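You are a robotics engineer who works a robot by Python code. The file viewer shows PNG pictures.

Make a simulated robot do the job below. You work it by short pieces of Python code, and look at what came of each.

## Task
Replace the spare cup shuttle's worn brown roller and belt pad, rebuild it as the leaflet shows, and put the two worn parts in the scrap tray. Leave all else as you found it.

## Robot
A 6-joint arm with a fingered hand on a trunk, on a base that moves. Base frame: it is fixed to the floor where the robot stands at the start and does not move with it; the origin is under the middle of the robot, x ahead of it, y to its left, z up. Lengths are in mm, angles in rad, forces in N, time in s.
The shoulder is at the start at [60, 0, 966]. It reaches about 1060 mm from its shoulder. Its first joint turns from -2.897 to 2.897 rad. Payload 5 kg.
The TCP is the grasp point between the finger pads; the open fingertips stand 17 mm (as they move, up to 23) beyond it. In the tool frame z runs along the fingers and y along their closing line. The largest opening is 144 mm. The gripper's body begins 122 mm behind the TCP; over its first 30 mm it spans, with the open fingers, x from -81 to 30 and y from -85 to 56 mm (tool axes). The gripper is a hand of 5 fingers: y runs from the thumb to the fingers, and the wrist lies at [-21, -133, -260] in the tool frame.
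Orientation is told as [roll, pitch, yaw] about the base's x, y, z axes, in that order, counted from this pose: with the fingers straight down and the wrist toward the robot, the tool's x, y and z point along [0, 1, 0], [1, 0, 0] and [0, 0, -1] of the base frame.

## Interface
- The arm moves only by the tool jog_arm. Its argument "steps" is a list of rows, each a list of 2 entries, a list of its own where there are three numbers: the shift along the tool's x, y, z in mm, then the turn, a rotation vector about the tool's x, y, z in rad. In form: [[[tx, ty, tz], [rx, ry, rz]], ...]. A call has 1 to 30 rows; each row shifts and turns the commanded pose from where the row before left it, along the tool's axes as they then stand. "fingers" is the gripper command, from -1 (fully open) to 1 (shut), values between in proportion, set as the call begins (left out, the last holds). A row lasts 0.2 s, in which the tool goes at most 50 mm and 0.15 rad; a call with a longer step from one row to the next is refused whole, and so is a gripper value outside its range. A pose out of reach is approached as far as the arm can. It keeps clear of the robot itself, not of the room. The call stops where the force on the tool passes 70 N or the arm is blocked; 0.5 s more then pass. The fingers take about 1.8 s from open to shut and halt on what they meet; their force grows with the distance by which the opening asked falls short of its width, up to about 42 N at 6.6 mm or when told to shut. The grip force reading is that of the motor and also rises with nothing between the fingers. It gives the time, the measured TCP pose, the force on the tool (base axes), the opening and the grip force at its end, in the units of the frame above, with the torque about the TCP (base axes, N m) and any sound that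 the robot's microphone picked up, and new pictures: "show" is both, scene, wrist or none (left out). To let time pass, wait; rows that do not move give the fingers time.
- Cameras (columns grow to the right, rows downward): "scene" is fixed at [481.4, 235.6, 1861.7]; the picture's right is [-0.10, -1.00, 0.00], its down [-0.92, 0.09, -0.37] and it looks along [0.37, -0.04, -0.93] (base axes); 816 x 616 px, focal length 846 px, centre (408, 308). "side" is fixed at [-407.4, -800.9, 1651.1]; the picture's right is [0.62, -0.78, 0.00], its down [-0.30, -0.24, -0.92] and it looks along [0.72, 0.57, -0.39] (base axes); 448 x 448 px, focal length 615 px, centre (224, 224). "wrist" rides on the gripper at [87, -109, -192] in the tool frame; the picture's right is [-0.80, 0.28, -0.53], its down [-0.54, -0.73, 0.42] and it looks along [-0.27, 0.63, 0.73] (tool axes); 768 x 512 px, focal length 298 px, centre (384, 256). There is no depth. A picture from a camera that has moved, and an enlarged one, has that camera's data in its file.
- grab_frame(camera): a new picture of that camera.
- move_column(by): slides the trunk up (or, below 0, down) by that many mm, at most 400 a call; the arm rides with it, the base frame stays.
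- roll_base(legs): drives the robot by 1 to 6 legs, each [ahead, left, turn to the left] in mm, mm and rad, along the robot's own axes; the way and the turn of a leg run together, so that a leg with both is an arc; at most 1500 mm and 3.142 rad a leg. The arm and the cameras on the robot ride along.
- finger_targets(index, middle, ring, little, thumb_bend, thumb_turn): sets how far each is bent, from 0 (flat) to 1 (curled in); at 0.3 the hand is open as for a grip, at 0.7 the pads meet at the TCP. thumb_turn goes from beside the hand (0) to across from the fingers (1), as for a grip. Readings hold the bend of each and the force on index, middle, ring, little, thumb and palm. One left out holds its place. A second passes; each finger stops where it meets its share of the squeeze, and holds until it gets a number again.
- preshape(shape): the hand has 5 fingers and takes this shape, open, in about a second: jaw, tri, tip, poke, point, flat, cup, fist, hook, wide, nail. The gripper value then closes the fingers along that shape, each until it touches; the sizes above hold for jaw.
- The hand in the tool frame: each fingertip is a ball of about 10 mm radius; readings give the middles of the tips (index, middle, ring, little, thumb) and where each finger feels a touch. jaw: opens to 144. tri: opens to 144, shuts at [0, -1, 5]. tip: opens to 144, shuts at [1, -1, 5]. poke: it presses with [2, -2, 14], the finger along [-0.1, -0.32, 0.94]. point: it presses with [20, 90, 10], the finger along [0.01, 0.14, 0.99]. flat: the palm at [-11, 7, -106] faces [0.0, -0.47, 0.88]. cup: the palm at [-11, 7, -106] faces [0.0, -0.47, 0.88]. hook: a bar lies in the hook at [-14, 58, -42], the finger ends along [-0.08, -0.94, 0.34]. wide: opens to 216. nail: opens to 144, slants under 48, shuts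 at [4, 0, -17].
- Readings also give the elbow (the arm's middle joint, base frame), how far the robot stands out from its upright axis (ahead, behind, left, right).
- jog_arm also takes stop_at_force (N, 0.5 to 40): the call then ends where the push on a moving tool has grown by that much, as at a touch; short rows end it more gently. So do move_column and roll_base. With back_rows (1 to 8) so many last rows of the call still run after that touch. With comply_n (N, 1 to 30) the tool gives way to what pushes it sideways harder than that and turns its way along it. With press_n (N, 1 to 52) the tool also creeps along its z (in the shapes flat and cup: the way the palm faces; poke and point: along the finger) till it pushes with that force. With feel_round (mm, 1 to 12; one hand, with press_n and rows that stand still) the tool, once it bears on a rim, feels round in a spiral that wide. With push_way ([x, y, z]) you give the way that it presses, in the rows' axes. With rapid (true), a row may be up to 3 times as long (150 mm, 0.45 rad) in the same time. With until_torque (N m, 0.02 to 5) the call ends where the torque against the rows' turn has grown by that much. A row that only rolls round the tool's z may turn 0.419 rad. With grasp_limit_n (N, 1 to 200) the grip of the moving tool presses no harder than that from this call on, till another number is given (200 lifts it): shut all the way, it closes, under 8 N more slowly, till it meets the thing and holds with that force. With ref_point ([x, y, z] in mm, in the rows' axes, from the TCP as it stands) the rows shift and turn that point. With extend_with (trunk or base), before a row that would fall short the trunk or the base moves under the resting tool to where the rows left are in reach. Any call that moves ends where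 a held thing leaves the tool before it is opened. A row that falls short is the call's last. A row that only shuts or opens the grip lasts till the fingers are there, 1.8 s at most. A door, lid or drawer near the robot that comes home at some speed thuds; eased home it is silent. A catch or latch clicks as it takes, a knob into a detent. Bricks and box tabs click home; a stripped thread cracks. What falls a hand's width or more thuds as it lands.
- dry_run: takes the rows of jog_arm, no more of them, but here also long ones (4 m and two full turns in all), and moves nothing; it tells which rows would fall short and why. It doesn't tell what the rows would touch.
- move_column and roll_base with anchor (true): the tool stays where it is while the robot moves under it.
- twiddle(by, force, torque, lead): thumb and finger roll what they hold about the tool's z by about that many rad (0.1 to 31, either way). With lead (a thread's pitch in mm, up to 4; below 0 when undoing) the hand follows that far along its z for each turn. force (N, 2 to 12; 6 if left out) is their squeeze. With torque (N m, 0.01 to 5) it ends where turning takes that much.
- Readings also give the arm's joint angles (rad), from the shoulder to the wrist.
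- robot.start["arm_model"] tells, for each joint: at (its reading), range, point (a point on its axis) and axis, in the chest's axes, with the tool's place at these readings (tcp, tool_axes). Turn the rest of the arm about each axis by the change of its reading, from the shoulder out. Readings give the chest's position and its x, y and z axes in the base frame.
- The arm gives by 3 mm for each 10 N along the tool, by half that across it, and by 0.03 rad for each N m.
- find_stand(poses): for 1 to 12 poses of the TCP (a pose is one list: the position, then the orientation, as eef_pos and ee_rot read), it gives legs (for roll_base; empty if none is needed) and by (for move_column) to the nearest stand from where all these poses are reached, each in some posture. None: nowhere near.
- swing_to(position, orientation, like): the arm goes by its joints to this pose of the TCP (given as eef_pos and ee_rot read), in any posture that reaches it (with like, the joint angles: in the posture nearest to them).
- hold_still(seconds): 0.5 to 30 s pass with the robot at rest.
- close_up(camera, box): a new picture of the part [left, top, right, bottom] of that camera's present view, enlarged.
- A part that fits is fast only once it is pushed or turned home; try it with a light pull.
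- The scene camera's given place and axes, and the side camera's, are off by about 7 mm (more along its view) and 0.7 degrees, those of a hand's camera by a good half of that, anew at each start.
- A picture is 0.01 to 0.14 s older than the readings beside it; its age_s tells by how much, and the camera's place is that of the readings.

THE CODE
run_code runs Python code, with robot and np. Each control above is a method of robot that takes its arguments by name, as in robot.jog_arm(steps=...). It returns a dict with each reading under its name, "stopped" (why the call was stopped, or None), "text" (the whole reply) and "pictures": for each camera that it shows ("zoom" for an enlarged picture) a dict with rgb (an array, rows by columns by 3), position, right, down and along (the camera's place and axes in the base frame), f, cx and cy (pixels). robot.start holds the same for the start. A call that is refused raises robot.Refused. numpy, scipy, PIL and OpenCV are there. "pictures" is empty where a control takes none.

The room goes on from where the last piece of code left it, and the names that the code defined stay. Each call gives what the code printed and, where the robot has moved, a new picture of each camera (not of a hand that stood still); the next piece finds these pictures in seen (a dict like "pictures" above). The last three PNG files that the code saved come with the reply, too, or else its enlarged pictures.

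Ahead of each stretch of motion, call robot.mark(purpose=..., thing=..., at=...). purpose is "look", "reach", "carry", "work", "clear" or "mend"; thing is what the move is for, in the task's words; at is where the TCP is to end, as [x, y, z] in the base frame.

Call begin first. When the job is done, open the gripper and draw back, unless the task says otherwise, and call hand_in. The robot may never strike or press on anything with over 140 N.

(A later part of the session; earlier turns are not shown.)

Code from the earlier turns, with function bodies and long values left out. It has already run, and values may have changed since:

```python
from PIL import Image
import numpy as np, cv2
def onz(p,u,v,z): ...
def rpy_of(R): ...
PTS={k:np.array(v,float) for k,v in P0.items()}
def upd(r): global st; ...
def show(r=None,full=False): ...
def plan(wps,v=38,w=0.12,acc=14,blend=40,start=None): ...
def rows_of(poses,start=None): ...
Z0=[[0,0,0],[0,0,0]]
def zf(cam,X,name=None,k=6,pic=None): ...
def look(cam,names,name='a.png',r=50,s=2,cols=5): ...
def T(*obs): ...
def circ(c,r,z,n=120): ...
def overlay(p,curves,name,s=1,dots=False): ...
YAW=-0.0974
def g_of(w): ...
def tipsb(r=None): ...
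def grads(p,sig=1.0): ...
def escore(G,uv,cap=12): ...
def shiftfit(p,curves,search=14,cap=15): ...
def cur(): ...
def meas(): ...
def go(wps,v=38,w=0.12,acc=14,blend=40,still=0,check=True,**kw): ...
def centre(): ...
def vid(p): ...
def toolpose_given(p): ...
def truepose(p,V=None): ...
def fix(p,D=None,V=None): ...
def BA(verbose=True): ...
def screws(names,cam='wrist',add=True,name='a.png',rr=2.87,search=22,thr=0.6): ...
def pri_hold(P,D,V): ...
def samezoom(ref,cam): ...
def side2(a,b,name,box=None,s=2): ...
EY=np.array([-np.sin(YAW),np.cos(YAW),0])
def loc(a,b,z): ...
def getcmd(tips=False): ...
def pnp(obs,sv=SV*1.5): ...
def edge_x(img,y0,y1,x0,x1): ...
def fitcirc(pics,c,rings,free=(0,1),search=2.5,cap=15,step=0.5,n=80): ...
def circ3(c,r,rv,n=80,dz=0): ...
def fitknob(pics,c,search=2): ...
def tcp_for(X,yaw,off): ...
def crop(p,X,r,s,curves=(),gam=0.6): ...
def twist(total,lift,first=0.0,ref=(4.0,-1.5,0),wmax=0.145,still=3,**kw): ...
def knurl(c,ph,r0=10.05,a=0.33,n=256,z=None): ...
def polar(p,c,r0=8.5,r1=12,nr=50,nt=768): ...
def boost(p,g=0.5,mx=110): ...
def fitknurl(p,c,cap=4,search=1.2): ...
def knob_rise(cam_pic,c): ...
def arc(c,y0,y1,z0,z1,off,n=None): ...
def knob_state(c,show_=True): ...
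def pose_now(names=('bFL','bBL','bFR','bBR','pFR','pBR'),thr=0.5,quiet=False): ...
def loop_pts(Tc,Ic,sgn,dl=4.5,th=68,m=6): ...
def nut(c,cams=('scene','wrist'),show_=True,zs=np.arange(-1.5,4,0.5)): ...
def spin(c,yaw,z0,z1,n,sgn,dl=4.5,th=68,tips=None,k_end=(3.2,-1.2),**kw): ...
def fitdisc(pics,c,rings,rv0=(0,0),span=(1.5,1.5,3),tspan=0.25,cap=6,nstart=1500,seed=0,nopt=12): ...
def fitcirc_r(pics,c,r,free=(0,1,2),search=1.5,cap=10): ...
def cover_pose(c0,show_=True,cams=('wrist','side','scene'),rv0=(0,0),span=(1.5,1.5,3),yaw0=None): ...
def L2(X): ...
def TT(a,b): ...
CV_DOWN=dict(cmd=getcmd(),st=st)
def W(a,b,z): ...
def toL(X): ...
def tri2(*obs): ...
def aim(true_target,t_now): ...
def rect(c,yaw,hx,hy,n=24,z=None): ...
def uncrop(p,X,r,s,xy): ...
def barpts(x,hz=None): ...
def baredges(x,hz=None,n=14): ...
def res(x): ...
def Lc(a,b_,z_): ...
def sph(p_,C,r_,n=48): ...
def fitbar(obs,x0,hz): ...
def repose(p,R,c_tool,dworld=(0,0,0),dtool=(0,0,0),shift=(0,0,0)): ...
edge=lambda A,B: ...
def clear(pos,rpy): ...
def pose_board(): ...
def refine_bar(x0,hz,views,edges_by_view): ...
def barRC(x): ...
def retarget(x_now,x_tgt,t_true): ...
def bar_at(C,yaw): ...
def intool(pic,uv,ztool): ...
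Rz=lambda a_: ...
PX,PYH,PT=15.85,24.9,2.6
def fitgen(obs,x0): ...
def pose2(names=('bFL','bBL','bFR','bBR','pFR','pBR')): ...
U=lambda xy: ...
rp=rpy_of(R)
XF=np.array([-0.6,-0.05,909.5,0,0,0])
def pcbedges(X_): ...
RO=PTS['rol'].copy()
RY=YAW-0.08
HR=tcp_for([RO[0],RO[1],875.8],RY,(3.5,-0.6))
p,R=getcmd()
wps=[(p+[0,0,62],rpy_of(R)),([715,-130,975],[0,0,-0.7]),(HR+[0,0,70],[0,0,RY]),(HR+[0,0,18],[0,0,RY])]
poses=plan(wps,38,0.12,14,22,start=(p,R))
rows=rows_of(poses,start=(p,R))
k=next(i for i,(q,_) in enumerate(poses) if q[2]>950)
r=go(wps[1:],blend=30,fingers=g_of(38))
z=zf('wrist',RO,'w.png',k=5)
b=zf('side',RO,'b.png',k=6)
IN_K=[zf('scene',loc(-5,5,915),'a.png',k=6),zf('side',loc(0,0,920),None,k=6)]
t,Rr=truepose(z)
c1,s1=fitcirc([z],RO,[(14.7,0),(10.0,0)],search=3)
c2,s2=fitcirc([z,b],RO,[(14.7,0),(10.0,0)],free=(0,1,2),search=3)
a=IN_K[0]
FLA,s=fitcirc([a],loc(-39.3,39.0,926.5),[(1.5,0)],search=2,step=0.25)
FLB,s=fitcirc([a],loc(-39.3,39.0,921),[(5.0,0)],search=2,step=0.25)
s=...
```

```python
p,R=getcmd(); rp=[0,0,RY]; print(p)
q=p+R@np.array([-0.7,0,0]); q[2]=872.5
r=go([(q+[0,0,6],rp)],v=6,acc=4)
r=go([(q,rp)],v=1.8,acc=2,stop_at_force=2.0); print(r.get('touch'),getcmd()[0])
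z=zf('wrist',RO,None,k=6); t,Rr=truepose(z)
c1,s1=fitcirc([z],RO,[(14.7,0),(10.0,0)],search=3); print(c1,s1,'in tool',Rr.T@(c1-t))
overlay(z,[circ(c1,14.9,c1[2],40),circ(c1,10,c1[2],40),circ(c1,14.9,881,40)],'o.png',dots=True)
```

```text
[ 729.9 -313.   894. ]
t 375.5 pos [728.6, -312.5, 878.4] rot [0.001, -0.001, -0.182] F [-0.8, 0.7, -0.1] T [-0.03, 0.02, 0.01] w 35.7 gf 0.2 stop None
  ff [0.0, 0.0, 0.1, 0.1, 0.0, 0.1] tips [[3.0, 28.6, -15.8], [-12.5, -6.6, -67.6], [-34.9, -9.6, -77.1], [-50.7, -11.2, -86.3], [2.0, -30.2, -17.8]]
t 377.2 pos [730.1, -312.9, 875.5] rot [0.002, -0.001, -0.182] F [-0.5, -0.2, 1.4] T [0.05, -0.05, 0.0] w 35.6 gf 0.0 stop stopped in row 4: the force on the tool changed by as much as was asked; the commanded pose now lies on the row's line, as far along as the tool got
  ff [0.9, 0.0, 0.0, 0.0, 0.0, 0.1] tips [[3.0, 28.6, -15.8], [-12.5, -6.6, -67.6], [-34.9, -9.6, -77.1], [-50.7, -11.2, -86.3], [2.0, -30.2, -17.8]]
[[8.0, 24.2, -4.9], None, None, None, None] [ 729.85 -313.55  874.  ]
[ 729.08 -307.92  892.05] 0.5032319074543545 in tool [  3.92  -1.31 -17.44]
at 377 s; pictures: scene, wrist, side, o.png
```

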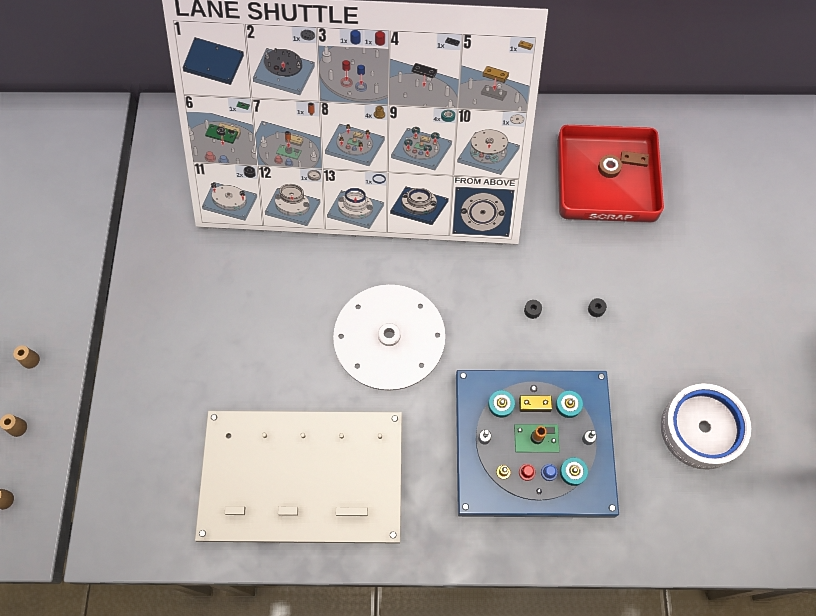

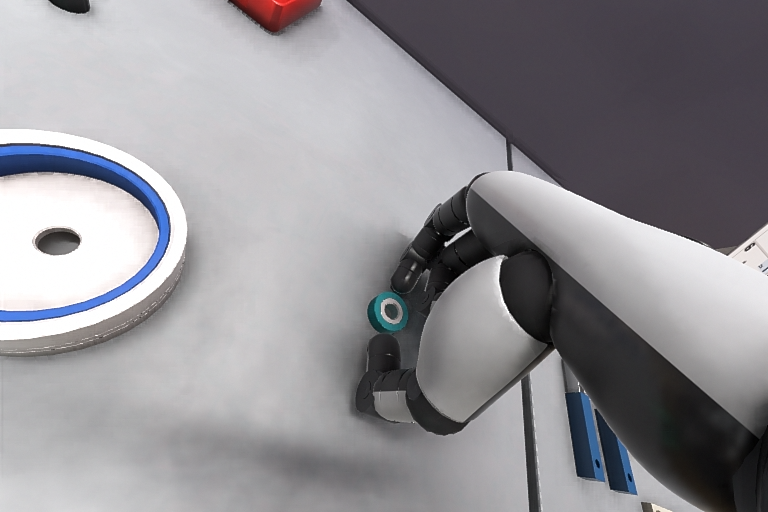

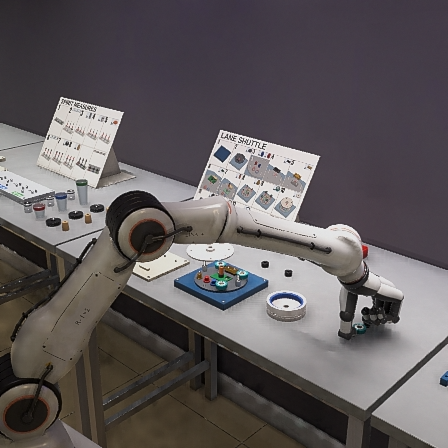

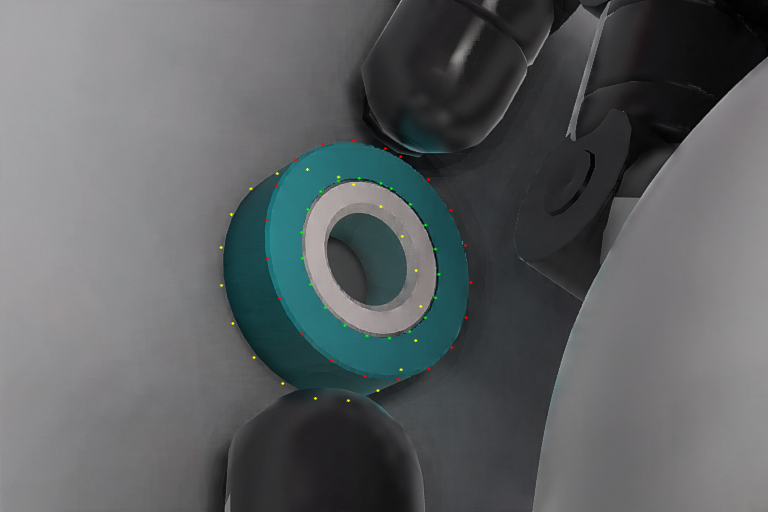

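```python
r=upd(robot.jog_arm(steps=[Z0]*7,fingers=1.0,grasp_limit_n=8)); show(r); print(r.get('touch'))
z=zf('wrist',RO,None,k=6); t,Rr=truepose(z)
c1,s1=fitcirc([z],[RO[0],RO[1]+1,t[2]+16],[(14.5,0),(9.7,0)],search=3); print(c1,s1,'in tool',Rr.T@(c1-t))
overlay(z,[circ(c1,14.7,c1[2],40),circ(c1,9.7,c1[2],40),circ(c1,14.7,c1[2]-10.5,40)],'o.png',dots=True)
```

```text
t 379.9 pos [730.1, -313.0, 875.7] rot [0.002, -0.001, -0.182] F [-0.5, 0.3, 1.8] T [-0.02, -0.01, 0.01] w 24.4 gf 3.7 stop None
  ff [5.1, 0.1, 0.1, 0.0, 4.0, 0.0] tips [[3.2, 22.3, -15.4], [-11.7, -4.0, -78.7], [-35.7, -8.2, -90.3], [-51.9, -9.0, -96.8], [3.6, -23.7, -17.4]]
[[5.0, 15.6, -14.3], None, None, None, [4.9, -16.2, -16.0]]
[ 729.25 -307.6   890.81] 0.5313460931553736 in tool [  4.32  -1.27 -15.99]
at 380 s; pictures: scene, wrist, side, o.png
```

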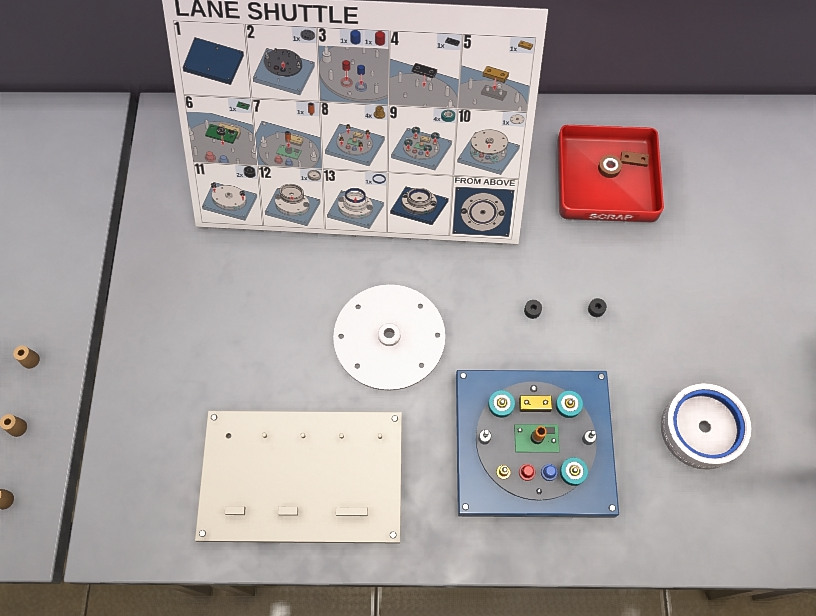

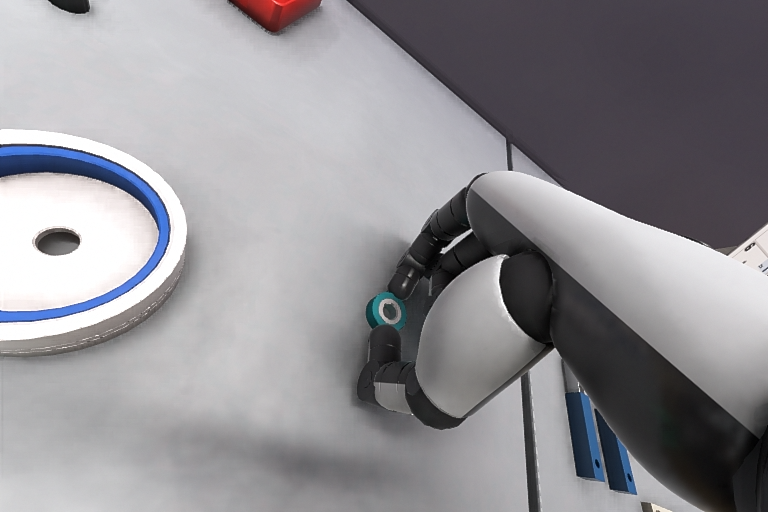

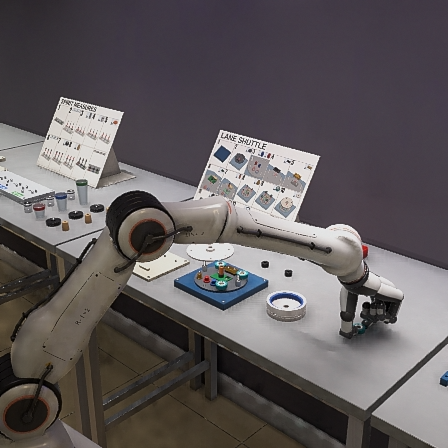

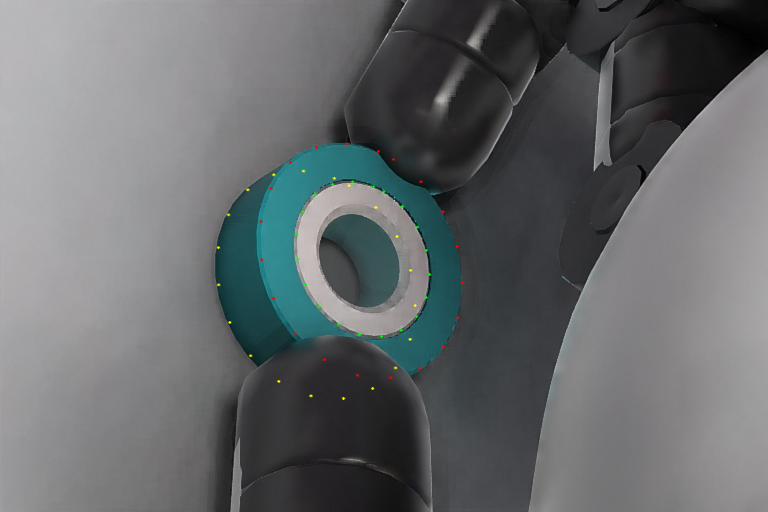

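```python
AX=loc(-39.3,39.05,926.5)
H=tcp_for([AX[0],AX[1],924.0],RY,(4.3,-1.0))
robot.mark(purpose='carry',thing='new roller',at=[float(H[0]),float(H[1]),908])
p,R=getcmd(); rp=[0,0,RY]
r=go([(p+[0,0,22],rp)],v=9,acc=4); print(r.get('touch'))
assert r['stopped'] is None and r['gripper_width']>22 and r['touch'][0][2]<-12.5 and r['touch'][4][2]<-13.5
r=go([(p+[0,0,80],rp),([680,-80,972],rp),(H+[0,0,44],rp),(H,rp)],v=34,acc=10,blend=26); print(r.get('touch'))
t,Rr=pose2(); print(toL(t))
z=zf('wrist',AX+[0,0,8],None,k=6)
b=zf('side',AX,None,k=6)
c1,s1=fitcirc([z,b],t+Rr@np.array([4.3,-1,-16]),[(14.6,0),(9.7,0)],free=(0,1,2),search=3); print(toL(c1),s1,'in tool',Rr.T@(c1-t))
cv=[circ(c1,14.7,c1[2],40),circ(c1,9.7,c1[2],40),circ(c1,14.7,c1[2]-10.7,40),circ(AX,5.2,921,30)]
overlay(z,cv,'o.png',dots=True); Image.fromarray(crop(b,AX+[10,-10,5],110,4,cv)).save('c.png')
```

```text
t 381.4 pos [729.2, -313.6, 895.1] rot [0.002, -0.001, -0.182] F [-0.6, 1.0, 0.2] T [0.02, 0.04, -0.01] w 24.4 gf 3.6 stop None
  ff [3.7, 0.0, 0.0, 0.0, 3.4, 0.1] tips [[3.2, 22.3, -15.4], [-12.5, -5.7, -77.9], [-36.4, -7.5, -88.6], [-52.0, -10.1, -95.7], [3.3, -25.0, -17.8]]
[[4.8, 13.8, -16.3], None, None, None, [5.2, -16.1, -14.7]]
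t 386.3 pos [666.2, 107.7, 923.0] rot [0.001, -0.001, -0.182] F [-0.3, -0.3, 0.0] T [0.04, 0.01, -0.02] w 24.1 gf 3.3 stop None
  ff [3.5, 0.1, 0.1, 0.0, 3.2, 0.0] tips [[3.2, 22.3, -15.4], [-12.5, -5.7, -77.9], [-34.7, -8.1, -87.8], [-51.8, -8.6, -96.2], [4.7, -23.8, -16.5]]
[[4.8, 13.6, -14.9], None, None, None, [5.9, -15.3, -14.0]]
['bFL', 'bBL', 'bFR', 'pFR', 'pBR'] true [665.26 108.03 924.02] [-0.0003, 0.0033, -0.1813] corr [ 0.7   0.15 -0.22] rms 0.62
[-38.56  36.13 924.02]
[-39.22  41.29 939.58] 0.4964977731681994 in tool [  5.08  -1.14 -15.56]
at 386 s; pictures: scene, wrist, side, o.png, c.png
```

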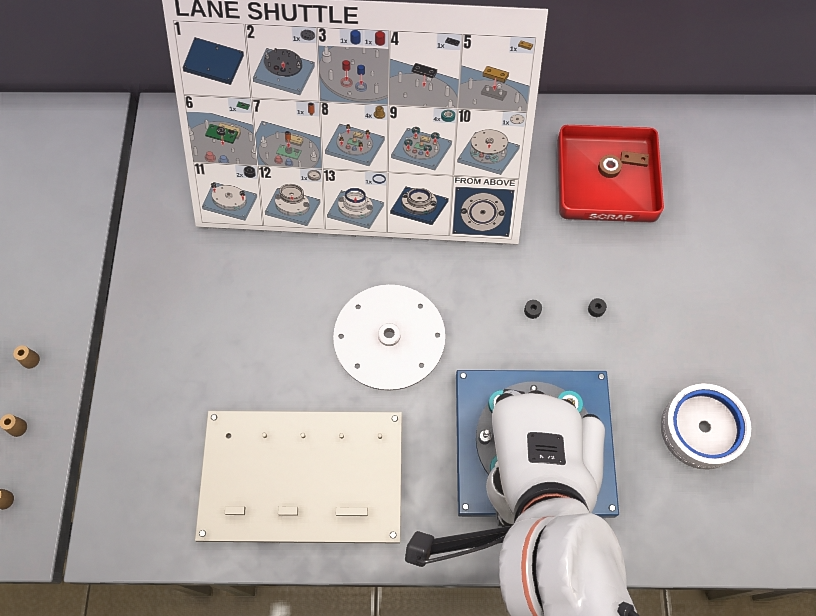

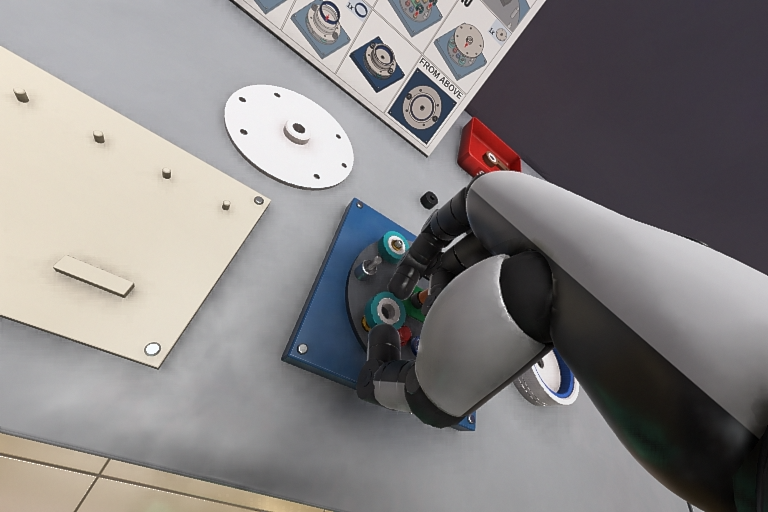

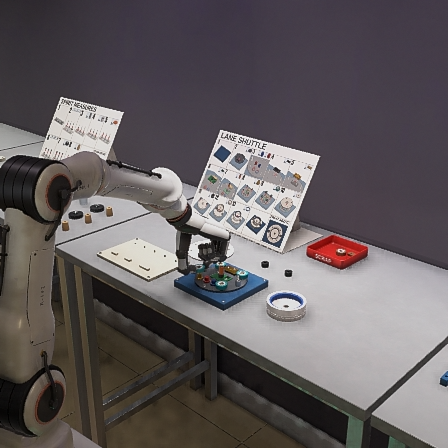

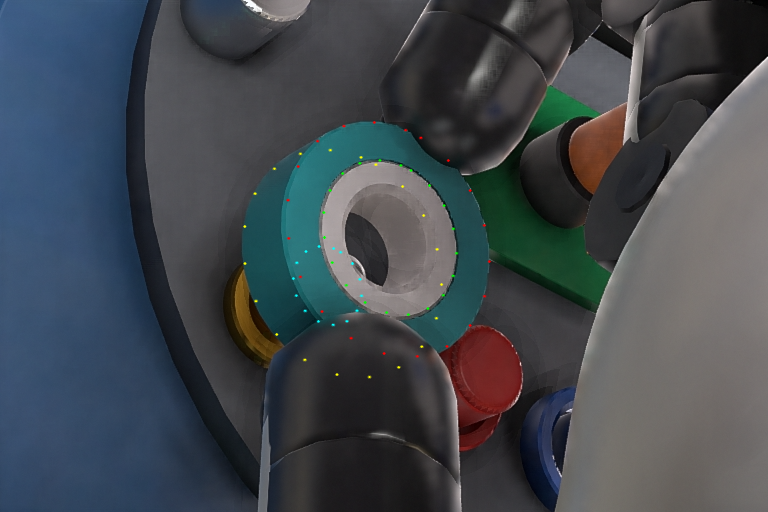

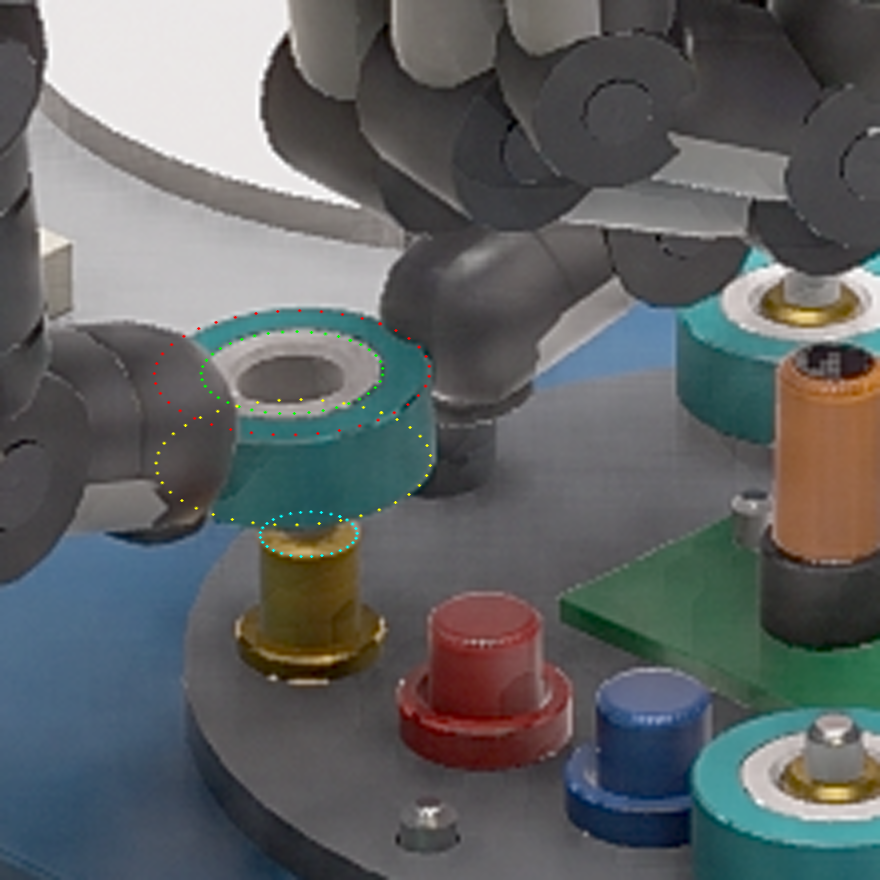

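```python
p,R=getcmd()
q=p-EY*1.6
robot.mark(purpose='work',thing='new roller',at=[float(q[0]),float(q[1]),911])
r=go([(q+[0,0,-2.5],rp),(q+[0,0,-13.5],rp)],v=2.2,acc=2,blend=0.5,stop_at_force=3.0); print(r.get('touch'))
t,Rr=pose2(); print(toL(t))
z=zf('wrist',AX+[0,0,-2],None,k=6)
b=zf('side',AX,None,k=6)
c1,s1=fitcirc([z,b],t+Rr@np.array([5,-1,-15.5]),[(14.6,0),(9.7,0)],free=(0,1,2),search=3); print(toL(c1),s1,'in tool',Rr.T@(c1-t))
cv=[circ(c1,14.7,c1[2],40),circ(c1,9.7,c1[2],40),circ(c1,14.7,c1[2]-10.7,40),circ(AX,5.2,921,30)]
overlay(z,cv,'o.png',dots=True); Image.fromarray(crop(b,AX+[10,-10,0],110,4,cv)).save('c.png')
```

```text
t 388.1 pos [664.8, 105.3, 911.2] rot [0.001, -0.001, -0.18] F [0.4, 0.5, -0.1] T [-0.01, 0.0, 0.01] w 24.2 gf 3.7 stop None
  ff [3.2, 0.0, 0.0, 0.1, 3.3, 0.0] tips [[3.2, 22.3, -15.4], [-12.5, -5.7, -77.9], [-34.7, -8.1, -87.8], [-51.8, -8.6, -96.2], [4.7, -23.8, -16.5]]
[[5.0, 13.4, -14.2], None, None, None, [6.1, -14.9, -14.2]]
['bFL', 'bBL', 'bFR', 'pFR', 'pBR'] true [664.98 104.99 911.81] [-0.0006, 0.003, -0.1808] corr [ 0.32 -0.46  0.85] rms 0.74
[-38.54  33.08 911.81]
[-39.73  38.87 928.01] 0.4886920157490823 in tool [  5.65  -1.71 -16.2 ]
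at 388 s; pictures: scene, wrist, side, o.png, c.png
```

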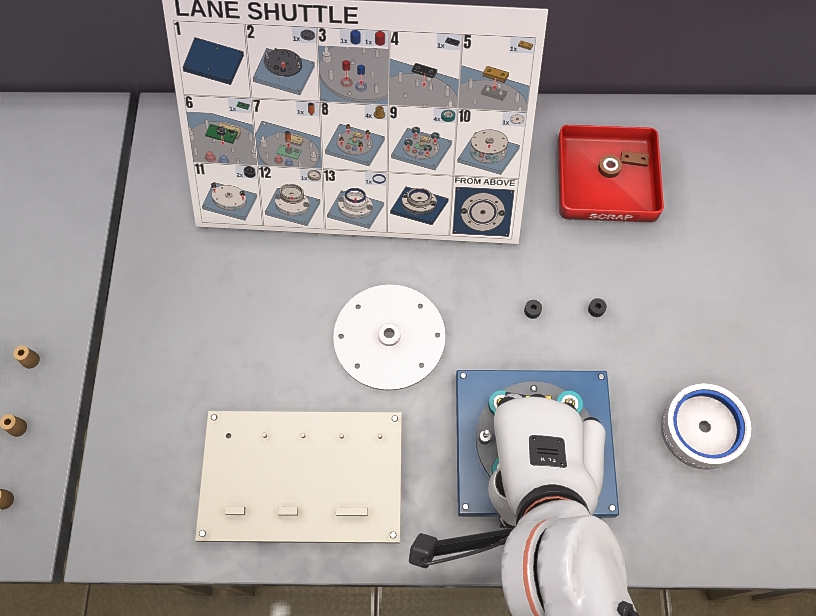

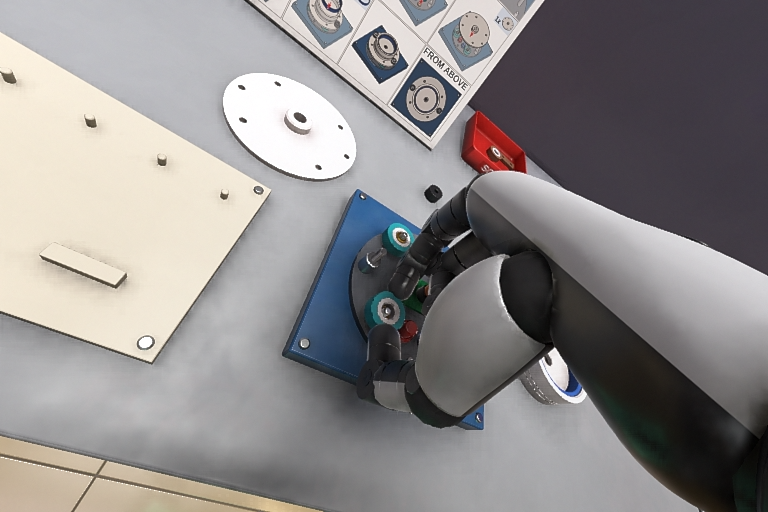

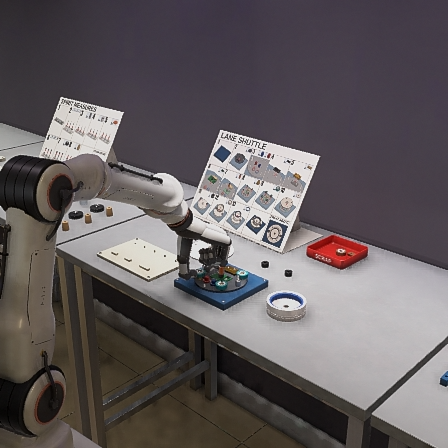

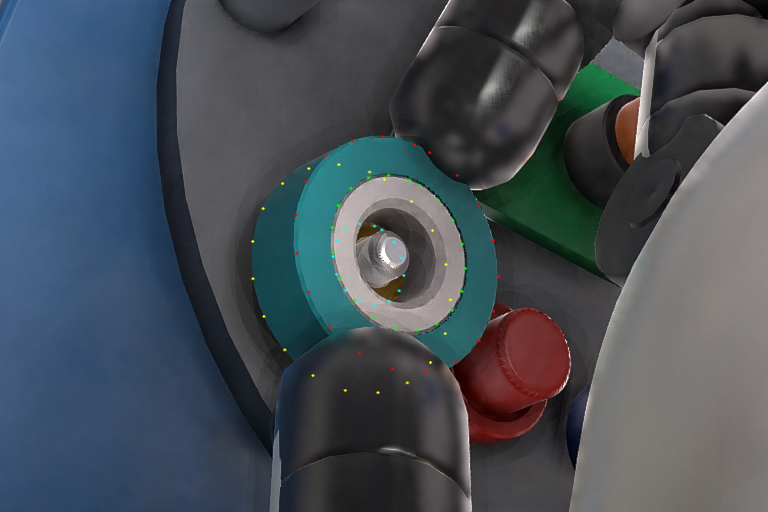

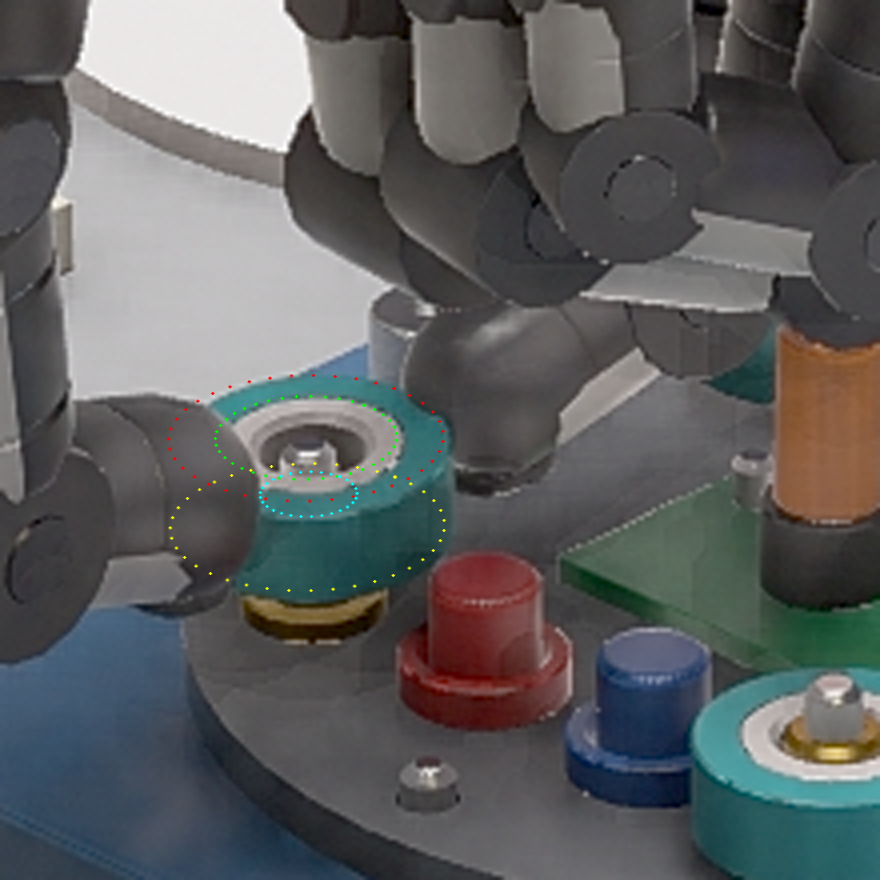

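```python
robot.mark(purpose='clear',thing='new roller',at=[665,105,965])
r=upd(robot.jog_arm(steps=[Z0]*3,fingers=g_of(33))); show(r)
t,Rr=pose2(); print(toL(t))
z=zf('wrist',AX+[0,0,-6],None,k=6)
b=zf('side',AX,None,k=6)
c1,s1=fitcirc([z,b],loc(-39.3,39,921),[(14.6,0),(9.7,0)],free=(0,1,2),search=2); print(toL(c1),s1)
c0=loc(-39.3,39,920.9)
cv=[circ(c0,14.7,c0[2],40),circ(c0,9.7,c0[2],40),circ(c0,14.7,c0[2]-10.7,40)]
overlay(z,cv,'o.png',dots=True); Image.fromarray(crop(b,AX+[10,-10,0],110,4,cv)).save('c.png')
CVS=zf('scene',[850,225,885],'a.png',k=4.5)
```

```text
t 389.8 pos [664.7, 105.3, 911.3] rot [0.001, -0.001, -0.182] F [-0.1, -0.2, 0.0] T [-0.01, -0.04, 0.0] w 31.5 gf 0.1 stop None
  ff [0.0, 0.0, 0.0, 0.0, 0.1, 0.0] tips [[3.5, 26.1, -16.5], [-11.6, -5.8, -67.3], [-36.3, -9.9, -78.8], [-51.9, -11.5, -88.2], [3.2, -27.9, -16.3]]
['bFL', 'bBL', 'bFR', 'pFR', 'pBR'] true [664.93 104.98 911.92] [-0.0002, 0.0035, -0.1813] corr [ 0.35 -0.5   0.81] rms 0.58
[-38.59  33.07 911.92]
[-39.25  38.57 920.5 ] 0.5703146540252403
at 390 s; pictures: scene, wrist, side, o.png, c.png, a.png
```

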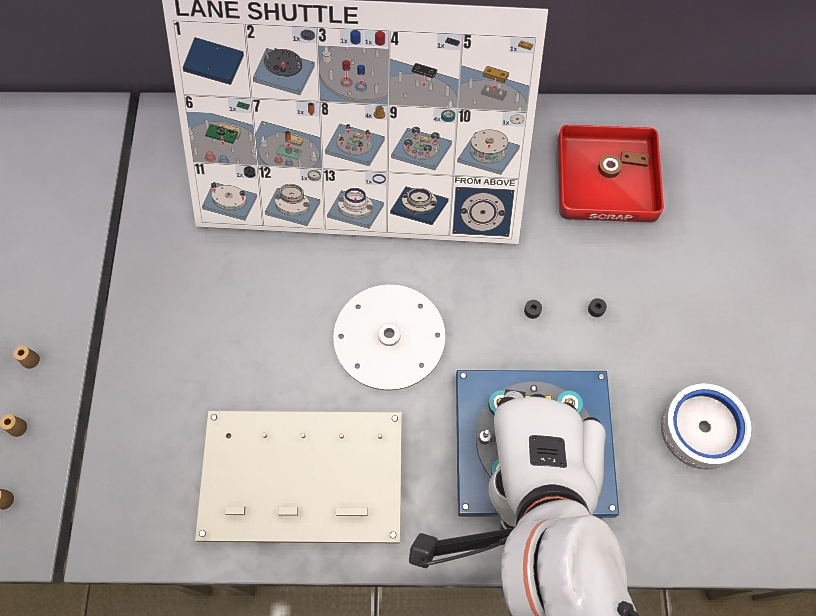

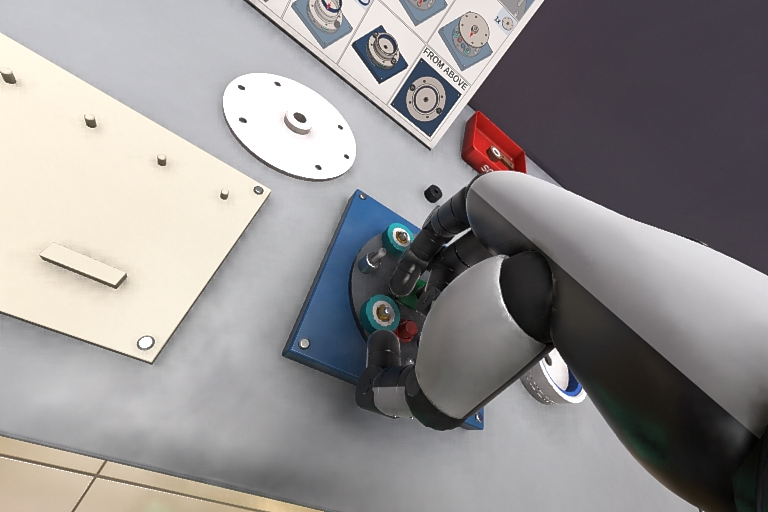

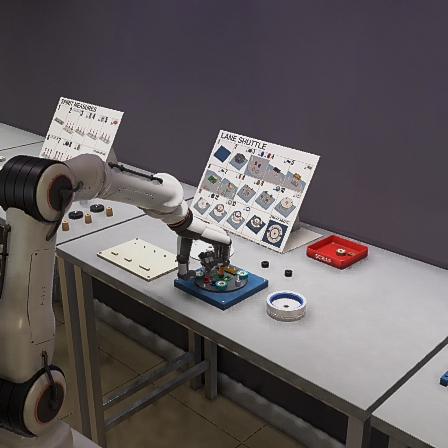

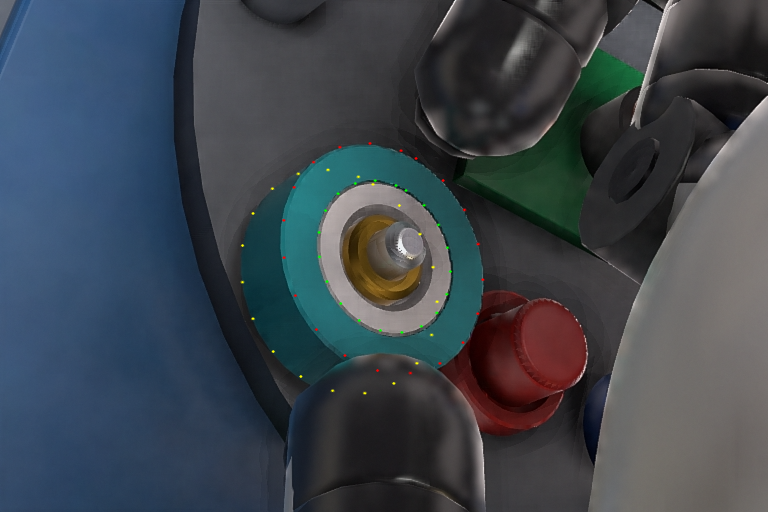

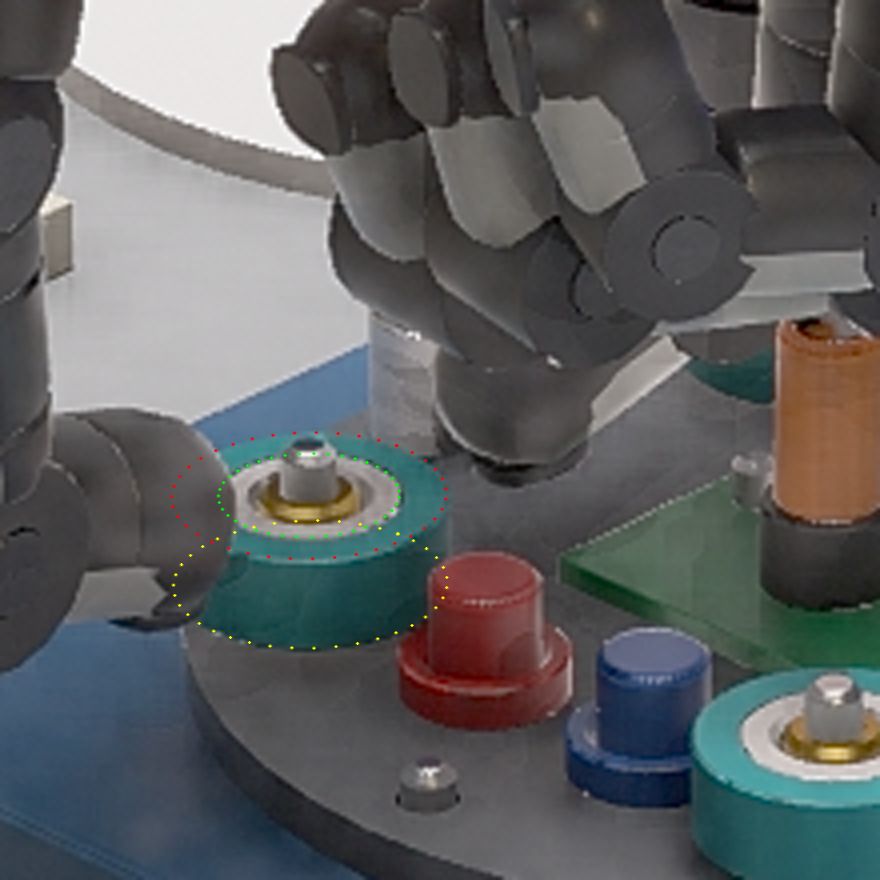

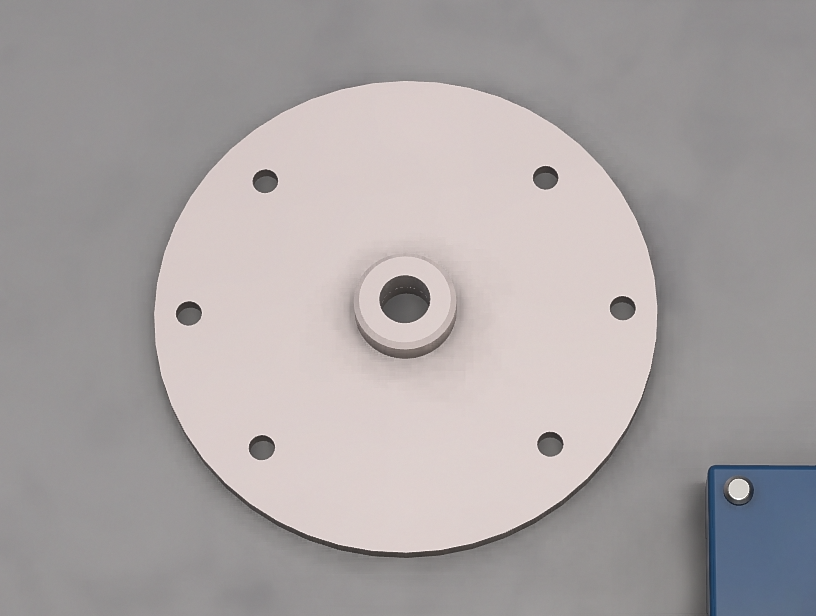

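```python
print(CV_DOWN if not isinstance(CV_DOWN,dict) else {k:(v if k!='pic' else '') for k,v in CV_DOWN.items()})
hh=[onz(fix(CVS),*uv,884.5) for uv in [(189,313),(622.5,308),(265,181),(545.5,178),(262,447),(550,444)]]
CVC=np.mean(hh,0); d=hh[0]-hh[1]; CVY=np.arctan2(d[1],d[0])-np.pi/2; print(CVC,CVY,np.linalg.norm(d))
print([np.round(Rz(-CVY)@(h_-CVC),1) for h_ in hh])
print(onz(fix(CVS),405,299,893.5))
```

```text
{'cmd': (array([850.75, 221.35, 883.  ]), array([[ 0.1,  1. ,  0. ],
       [ 1. , -0.1,  0. ],
       [ 0. , -0. , -1. ]])), 'st': {'stopped': None, 'text': "time_s: 219.6\neef_pos: [851.1, 221.2, 883.1]\nee_rot: [0.001, 0.001, -0.094]\nforce: [0.8, 0.3, -0.1]\nmean force: [0.02, -0.01, 0.32]\nft_torque: [-0.04, 0.01, 0.01]\ngripper_width: 31.1\ngrip_force: 0.0\nshape: nail\nbend: [0.71, 0.93, 0.95, 0.96, 0.48, 1.0]\nfinger forces: [0.0, 0.0, 0.0, 0.0, 0.0, 0.0]\nfingertips: [[3.1, 26.3, -14.2], [-13.1, -5.2, -68.2], [-34.6, -9.9, -79.2], [-51.7, -12.1, -87.9], [3.0, -26.9, -16.9]]\njoint angles: [-0.312, 0.782, 0.0, 0.991, -0.585, 0.922, 0.335]\nelbow: [324.4, 86.2, 1187.3]\njoints allow a turn about the tool's z of: [0.698, -1.047]\ntrunk travel left (down, up): [-375.0, 215.0]\nrobot x, y, heading: [-0.5, 1.4, 0.001]\nstands out: [936.0, 319.0, 338.0, 319.0]\nchest position: [1.4, 2.1, 965.9]\nchest axes: [[1.0, 0.0, -0.0017], [0.0, 1.0, -0.001], [0.0017, 0.001, 1.0]]", 'time_s': 219.6, 'eef_pos': [851.1, 221.2, 883.1], 'ee_rot': [0.001, 0.001, -0.094], 'force': [0.8, 0.3, -0.1], 'mean force': [0.02, -0.01, 0.32], 'ft_torque': [-0.04, 0.01, 0.01], 'gripper_width': 31.1, 'grip_force': 0.0, 'shape': 'nail', 'bend': [0.71, 0.93, 0.95, 0.96, 0.48, 1.0], 'finger forces': [0.0, 0.0, 0.0, 0.0, 0.0, 0.0], 'fingertips': [[3.1, 26.3, -14.2], [-13.1, -5.2, -68.2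], [-34.6, -9.9, -79.2], [-51.7, -12.1, -87.9], [3.0, -26.9, -16.9]], 'joint angles': [-0.312, 0.782, 0.0, 0.991, -0.585, 0.922, 0.335], 'elbow': [324.4, 86.2, 1187.3], "joints allow a turn about the tool's z of": [0.698, -1.047], 'trunk travel left (down, up)': [-375.0, 215.0], 'robot x, y, heading': [-0.5, 1.4, 0.001], 'stands out': [936.0, 319.0, 338.0, 319.0], 'chest position': [1.4, 2.1, 965.9], 'chest axes': [[1.0, 0.0, -0.0017], [0.0, 1.0, -0.001], [0.0017, 0.001, 1.0]], 'pictures': {}}}
[849.49 225.73 884.5 ] -0.07840316000315495 118.80524169120255
[array([ 0. , 59.4,  0. ]), array([  0. , -59.4,   0. ]), array([38.9, 39. ,  0. ]), array([ 38.8, -39. ,   0. ]), array([-38.8,  38.9,   0. ]), array([-38.9, -38.9,   0. ])]
[849.51 225.71 893.5 ]
at 390 s; pictures: none, as the robot has not moved
```

```python
HCV=tcp_for([CVC[0],CVC[1],884.0],CVY,(3.5,-0.9)); print(HCV)
p,R=getcmd(); rp=[0,0,CVY]
robot.mark(purpose='reach',thing='cover',at=[float(x) for x in HCV])
r=go([(p+[0,0,52],rpy_of(R)),([770,180,965],rp),(HCV+[0,0,50],rp),(HCV+[0,0,10],rp)],blend=22,fingers=g_of(36))
t,Rr=pose2(('bFL','bBL','pBR','pFR','pBL')); print(t-HCV)
z=zf('wrist',CVC+[0,0,5],None,k=4)
c1,s1=fitcirc([z],CVC+[0,0,9],[(12.4,0),(7.0,0)],search=2.5); print(c1-CVC,s1,'in tool',Rr.T@(c1-t))
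overlay(z,[circ(CVC,12.4,893.5,40),circ(CVC,7,893.5,30),circ(CVC,14,884.5,40)]+[circ(h_,3.4,884.5,16) for h_ in hh],'o.png',dots=True)
IN_L=[zf('scene',loc(0,0,915),'a.png',k=5.5),zf('side',loc(0,0,920),'b.png',k=6)]
```

```text
[850.12 222.17 884.  ]
t 392.4 pos [849.9, 221.7, 896.5] rot [0.003, 0.001, -0.077] F [0.0, 0.5, -0.1] T [0.03, 0.01, -0.02] w 34.4 gf 0.0 stop None
  ff [0.1, 0.0, 0.0, 0.0, 0.0, 0.0] tips [[3.1, 27.9, -15.1], [-11.6, -5.8, -67.3], [-35.4, -10.3, -77.8], [-51.9, -11.5, -88.2], [3.1, -29.5, -16.9]]
['bBL', 'pBR'] true [849.62 222.51 896.27] [-0.0002, -0.0023, -0.0776] corr [ 0.75 -0.32 -0.91] rms 0.09
[-0.49  0.34 12.27]
[ 0.1 -0.5  9. ] 0.45576626160553485 in tool [ 2.71 -0.24  2.76]
at 392 s; pictures: scene, wrist, side, o.png, a.png, b.png
```

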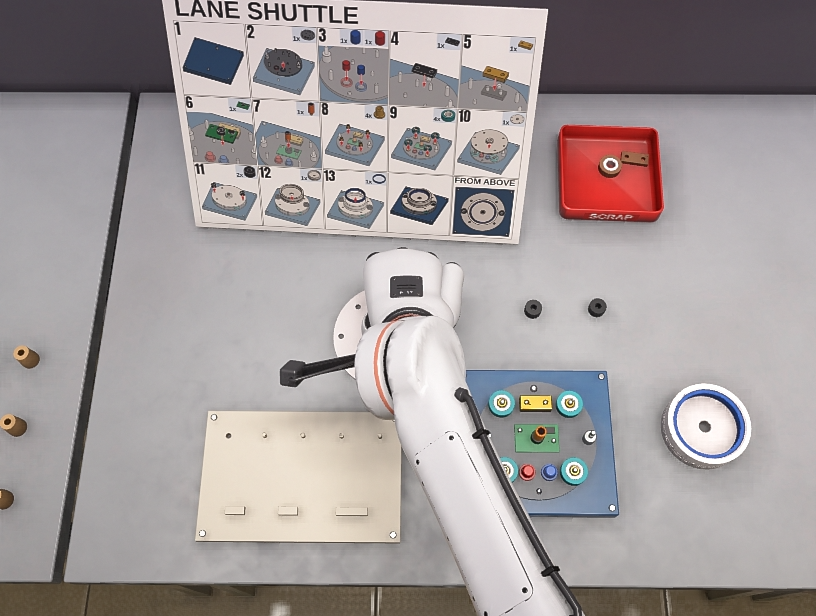

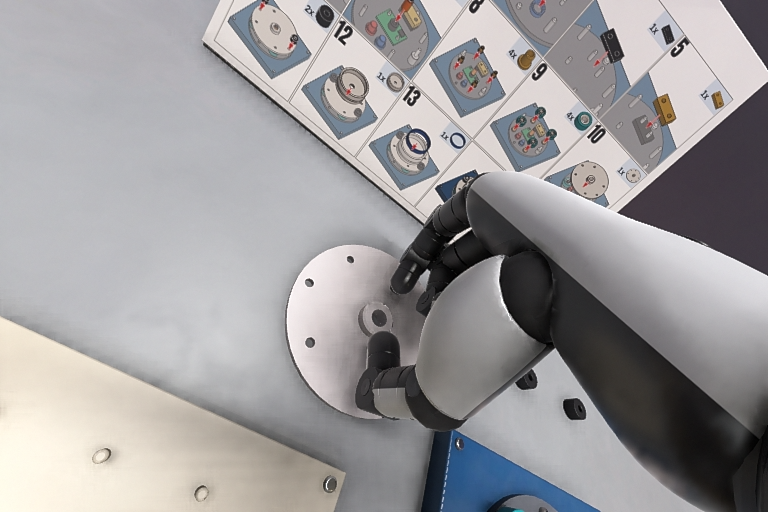

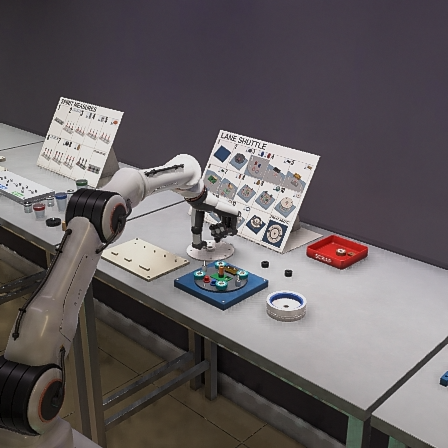

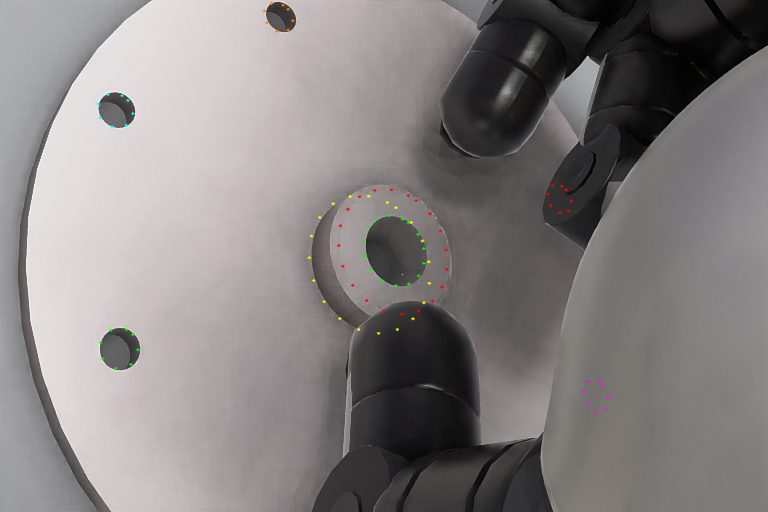

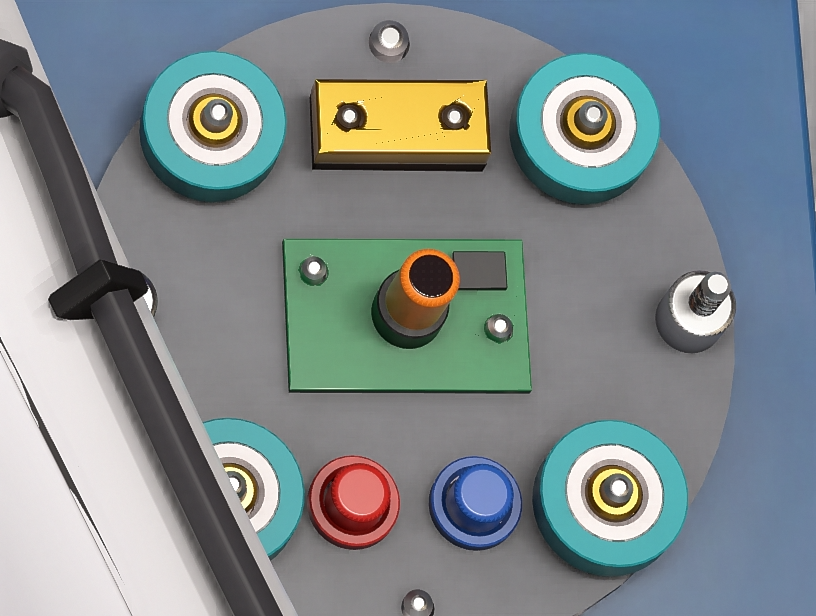

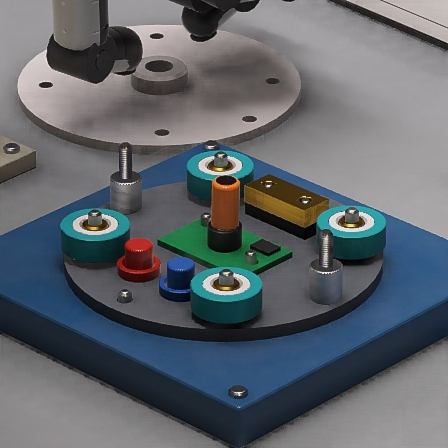

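```python
c=aim(HCV+[-0.1,-0.1,0],t); print(c,getcmd()[0])
r=go([(c,rp)],v=4,acc=3,stop_at_force=2.5)
t,Rr=pose2(('bFL','bBL','pBR','pFR','pBL')); print(t-HCV)
z=zf('wrist',CVC+[0,0,5],None,k=4)
c1,s1=fitcirc([z],CVC+[0,0,9],[(13.5,-1),(7.0,0)],search=2.5); print(c1-CVC,s1,'in tool',Rr.T@(c1-t), 'map',Rr.T@(CVC-t))
overlay(z,[circ(CVC,12.4,893.5,40),circ(CVC,7,893.5,30),circ(CVC,14,884.5,40)]+[circ(h_,3.4,884.5,16) for h_ in hh],'o.png',dots=True)
b=zf('side',CVC,None,k=6); Image.fromarray(crop(b,CVC+[0,0,8],80,5)).save('c.png')
```

```text
[850.39 221.66 881.73] [850.  222.1 894. ]
t 393.9 pos [850.1, 222.0, 881.3] rot [0.003, -0.001, -0.077] F [-0.4, 0.0, -0.4] T [0.0, 0.04, 0.02] w 34.4 gf 0.1 stop None
  ff [0.0, 0.0, 0.0, 0.1, 0.0, 0.0] tips [[3.1, 27.9, -15.1], [-11.6, -5.8, -67.3], [-35.4, -10.3, -77.8], [-51.9, -11.5, -88.2], [3.1, -29.5, -16.9]]
['bBL', 'pBR'] true [849.84 222.01 881.77] [-0.0025, -0.0013, -0.0778] corr [-1.04 -0.45  0.75] rms 0.09
[-0.27 -0.16 -2.23]
[-0.07 -0.48  9.  ] 0.5239200491139273 in tool [  3.17  -0.65 -11.74] map [ 3.68 -0.64 -2.74]
at 394 s; pictures: scene, wrist, side, o.png, c.png
```

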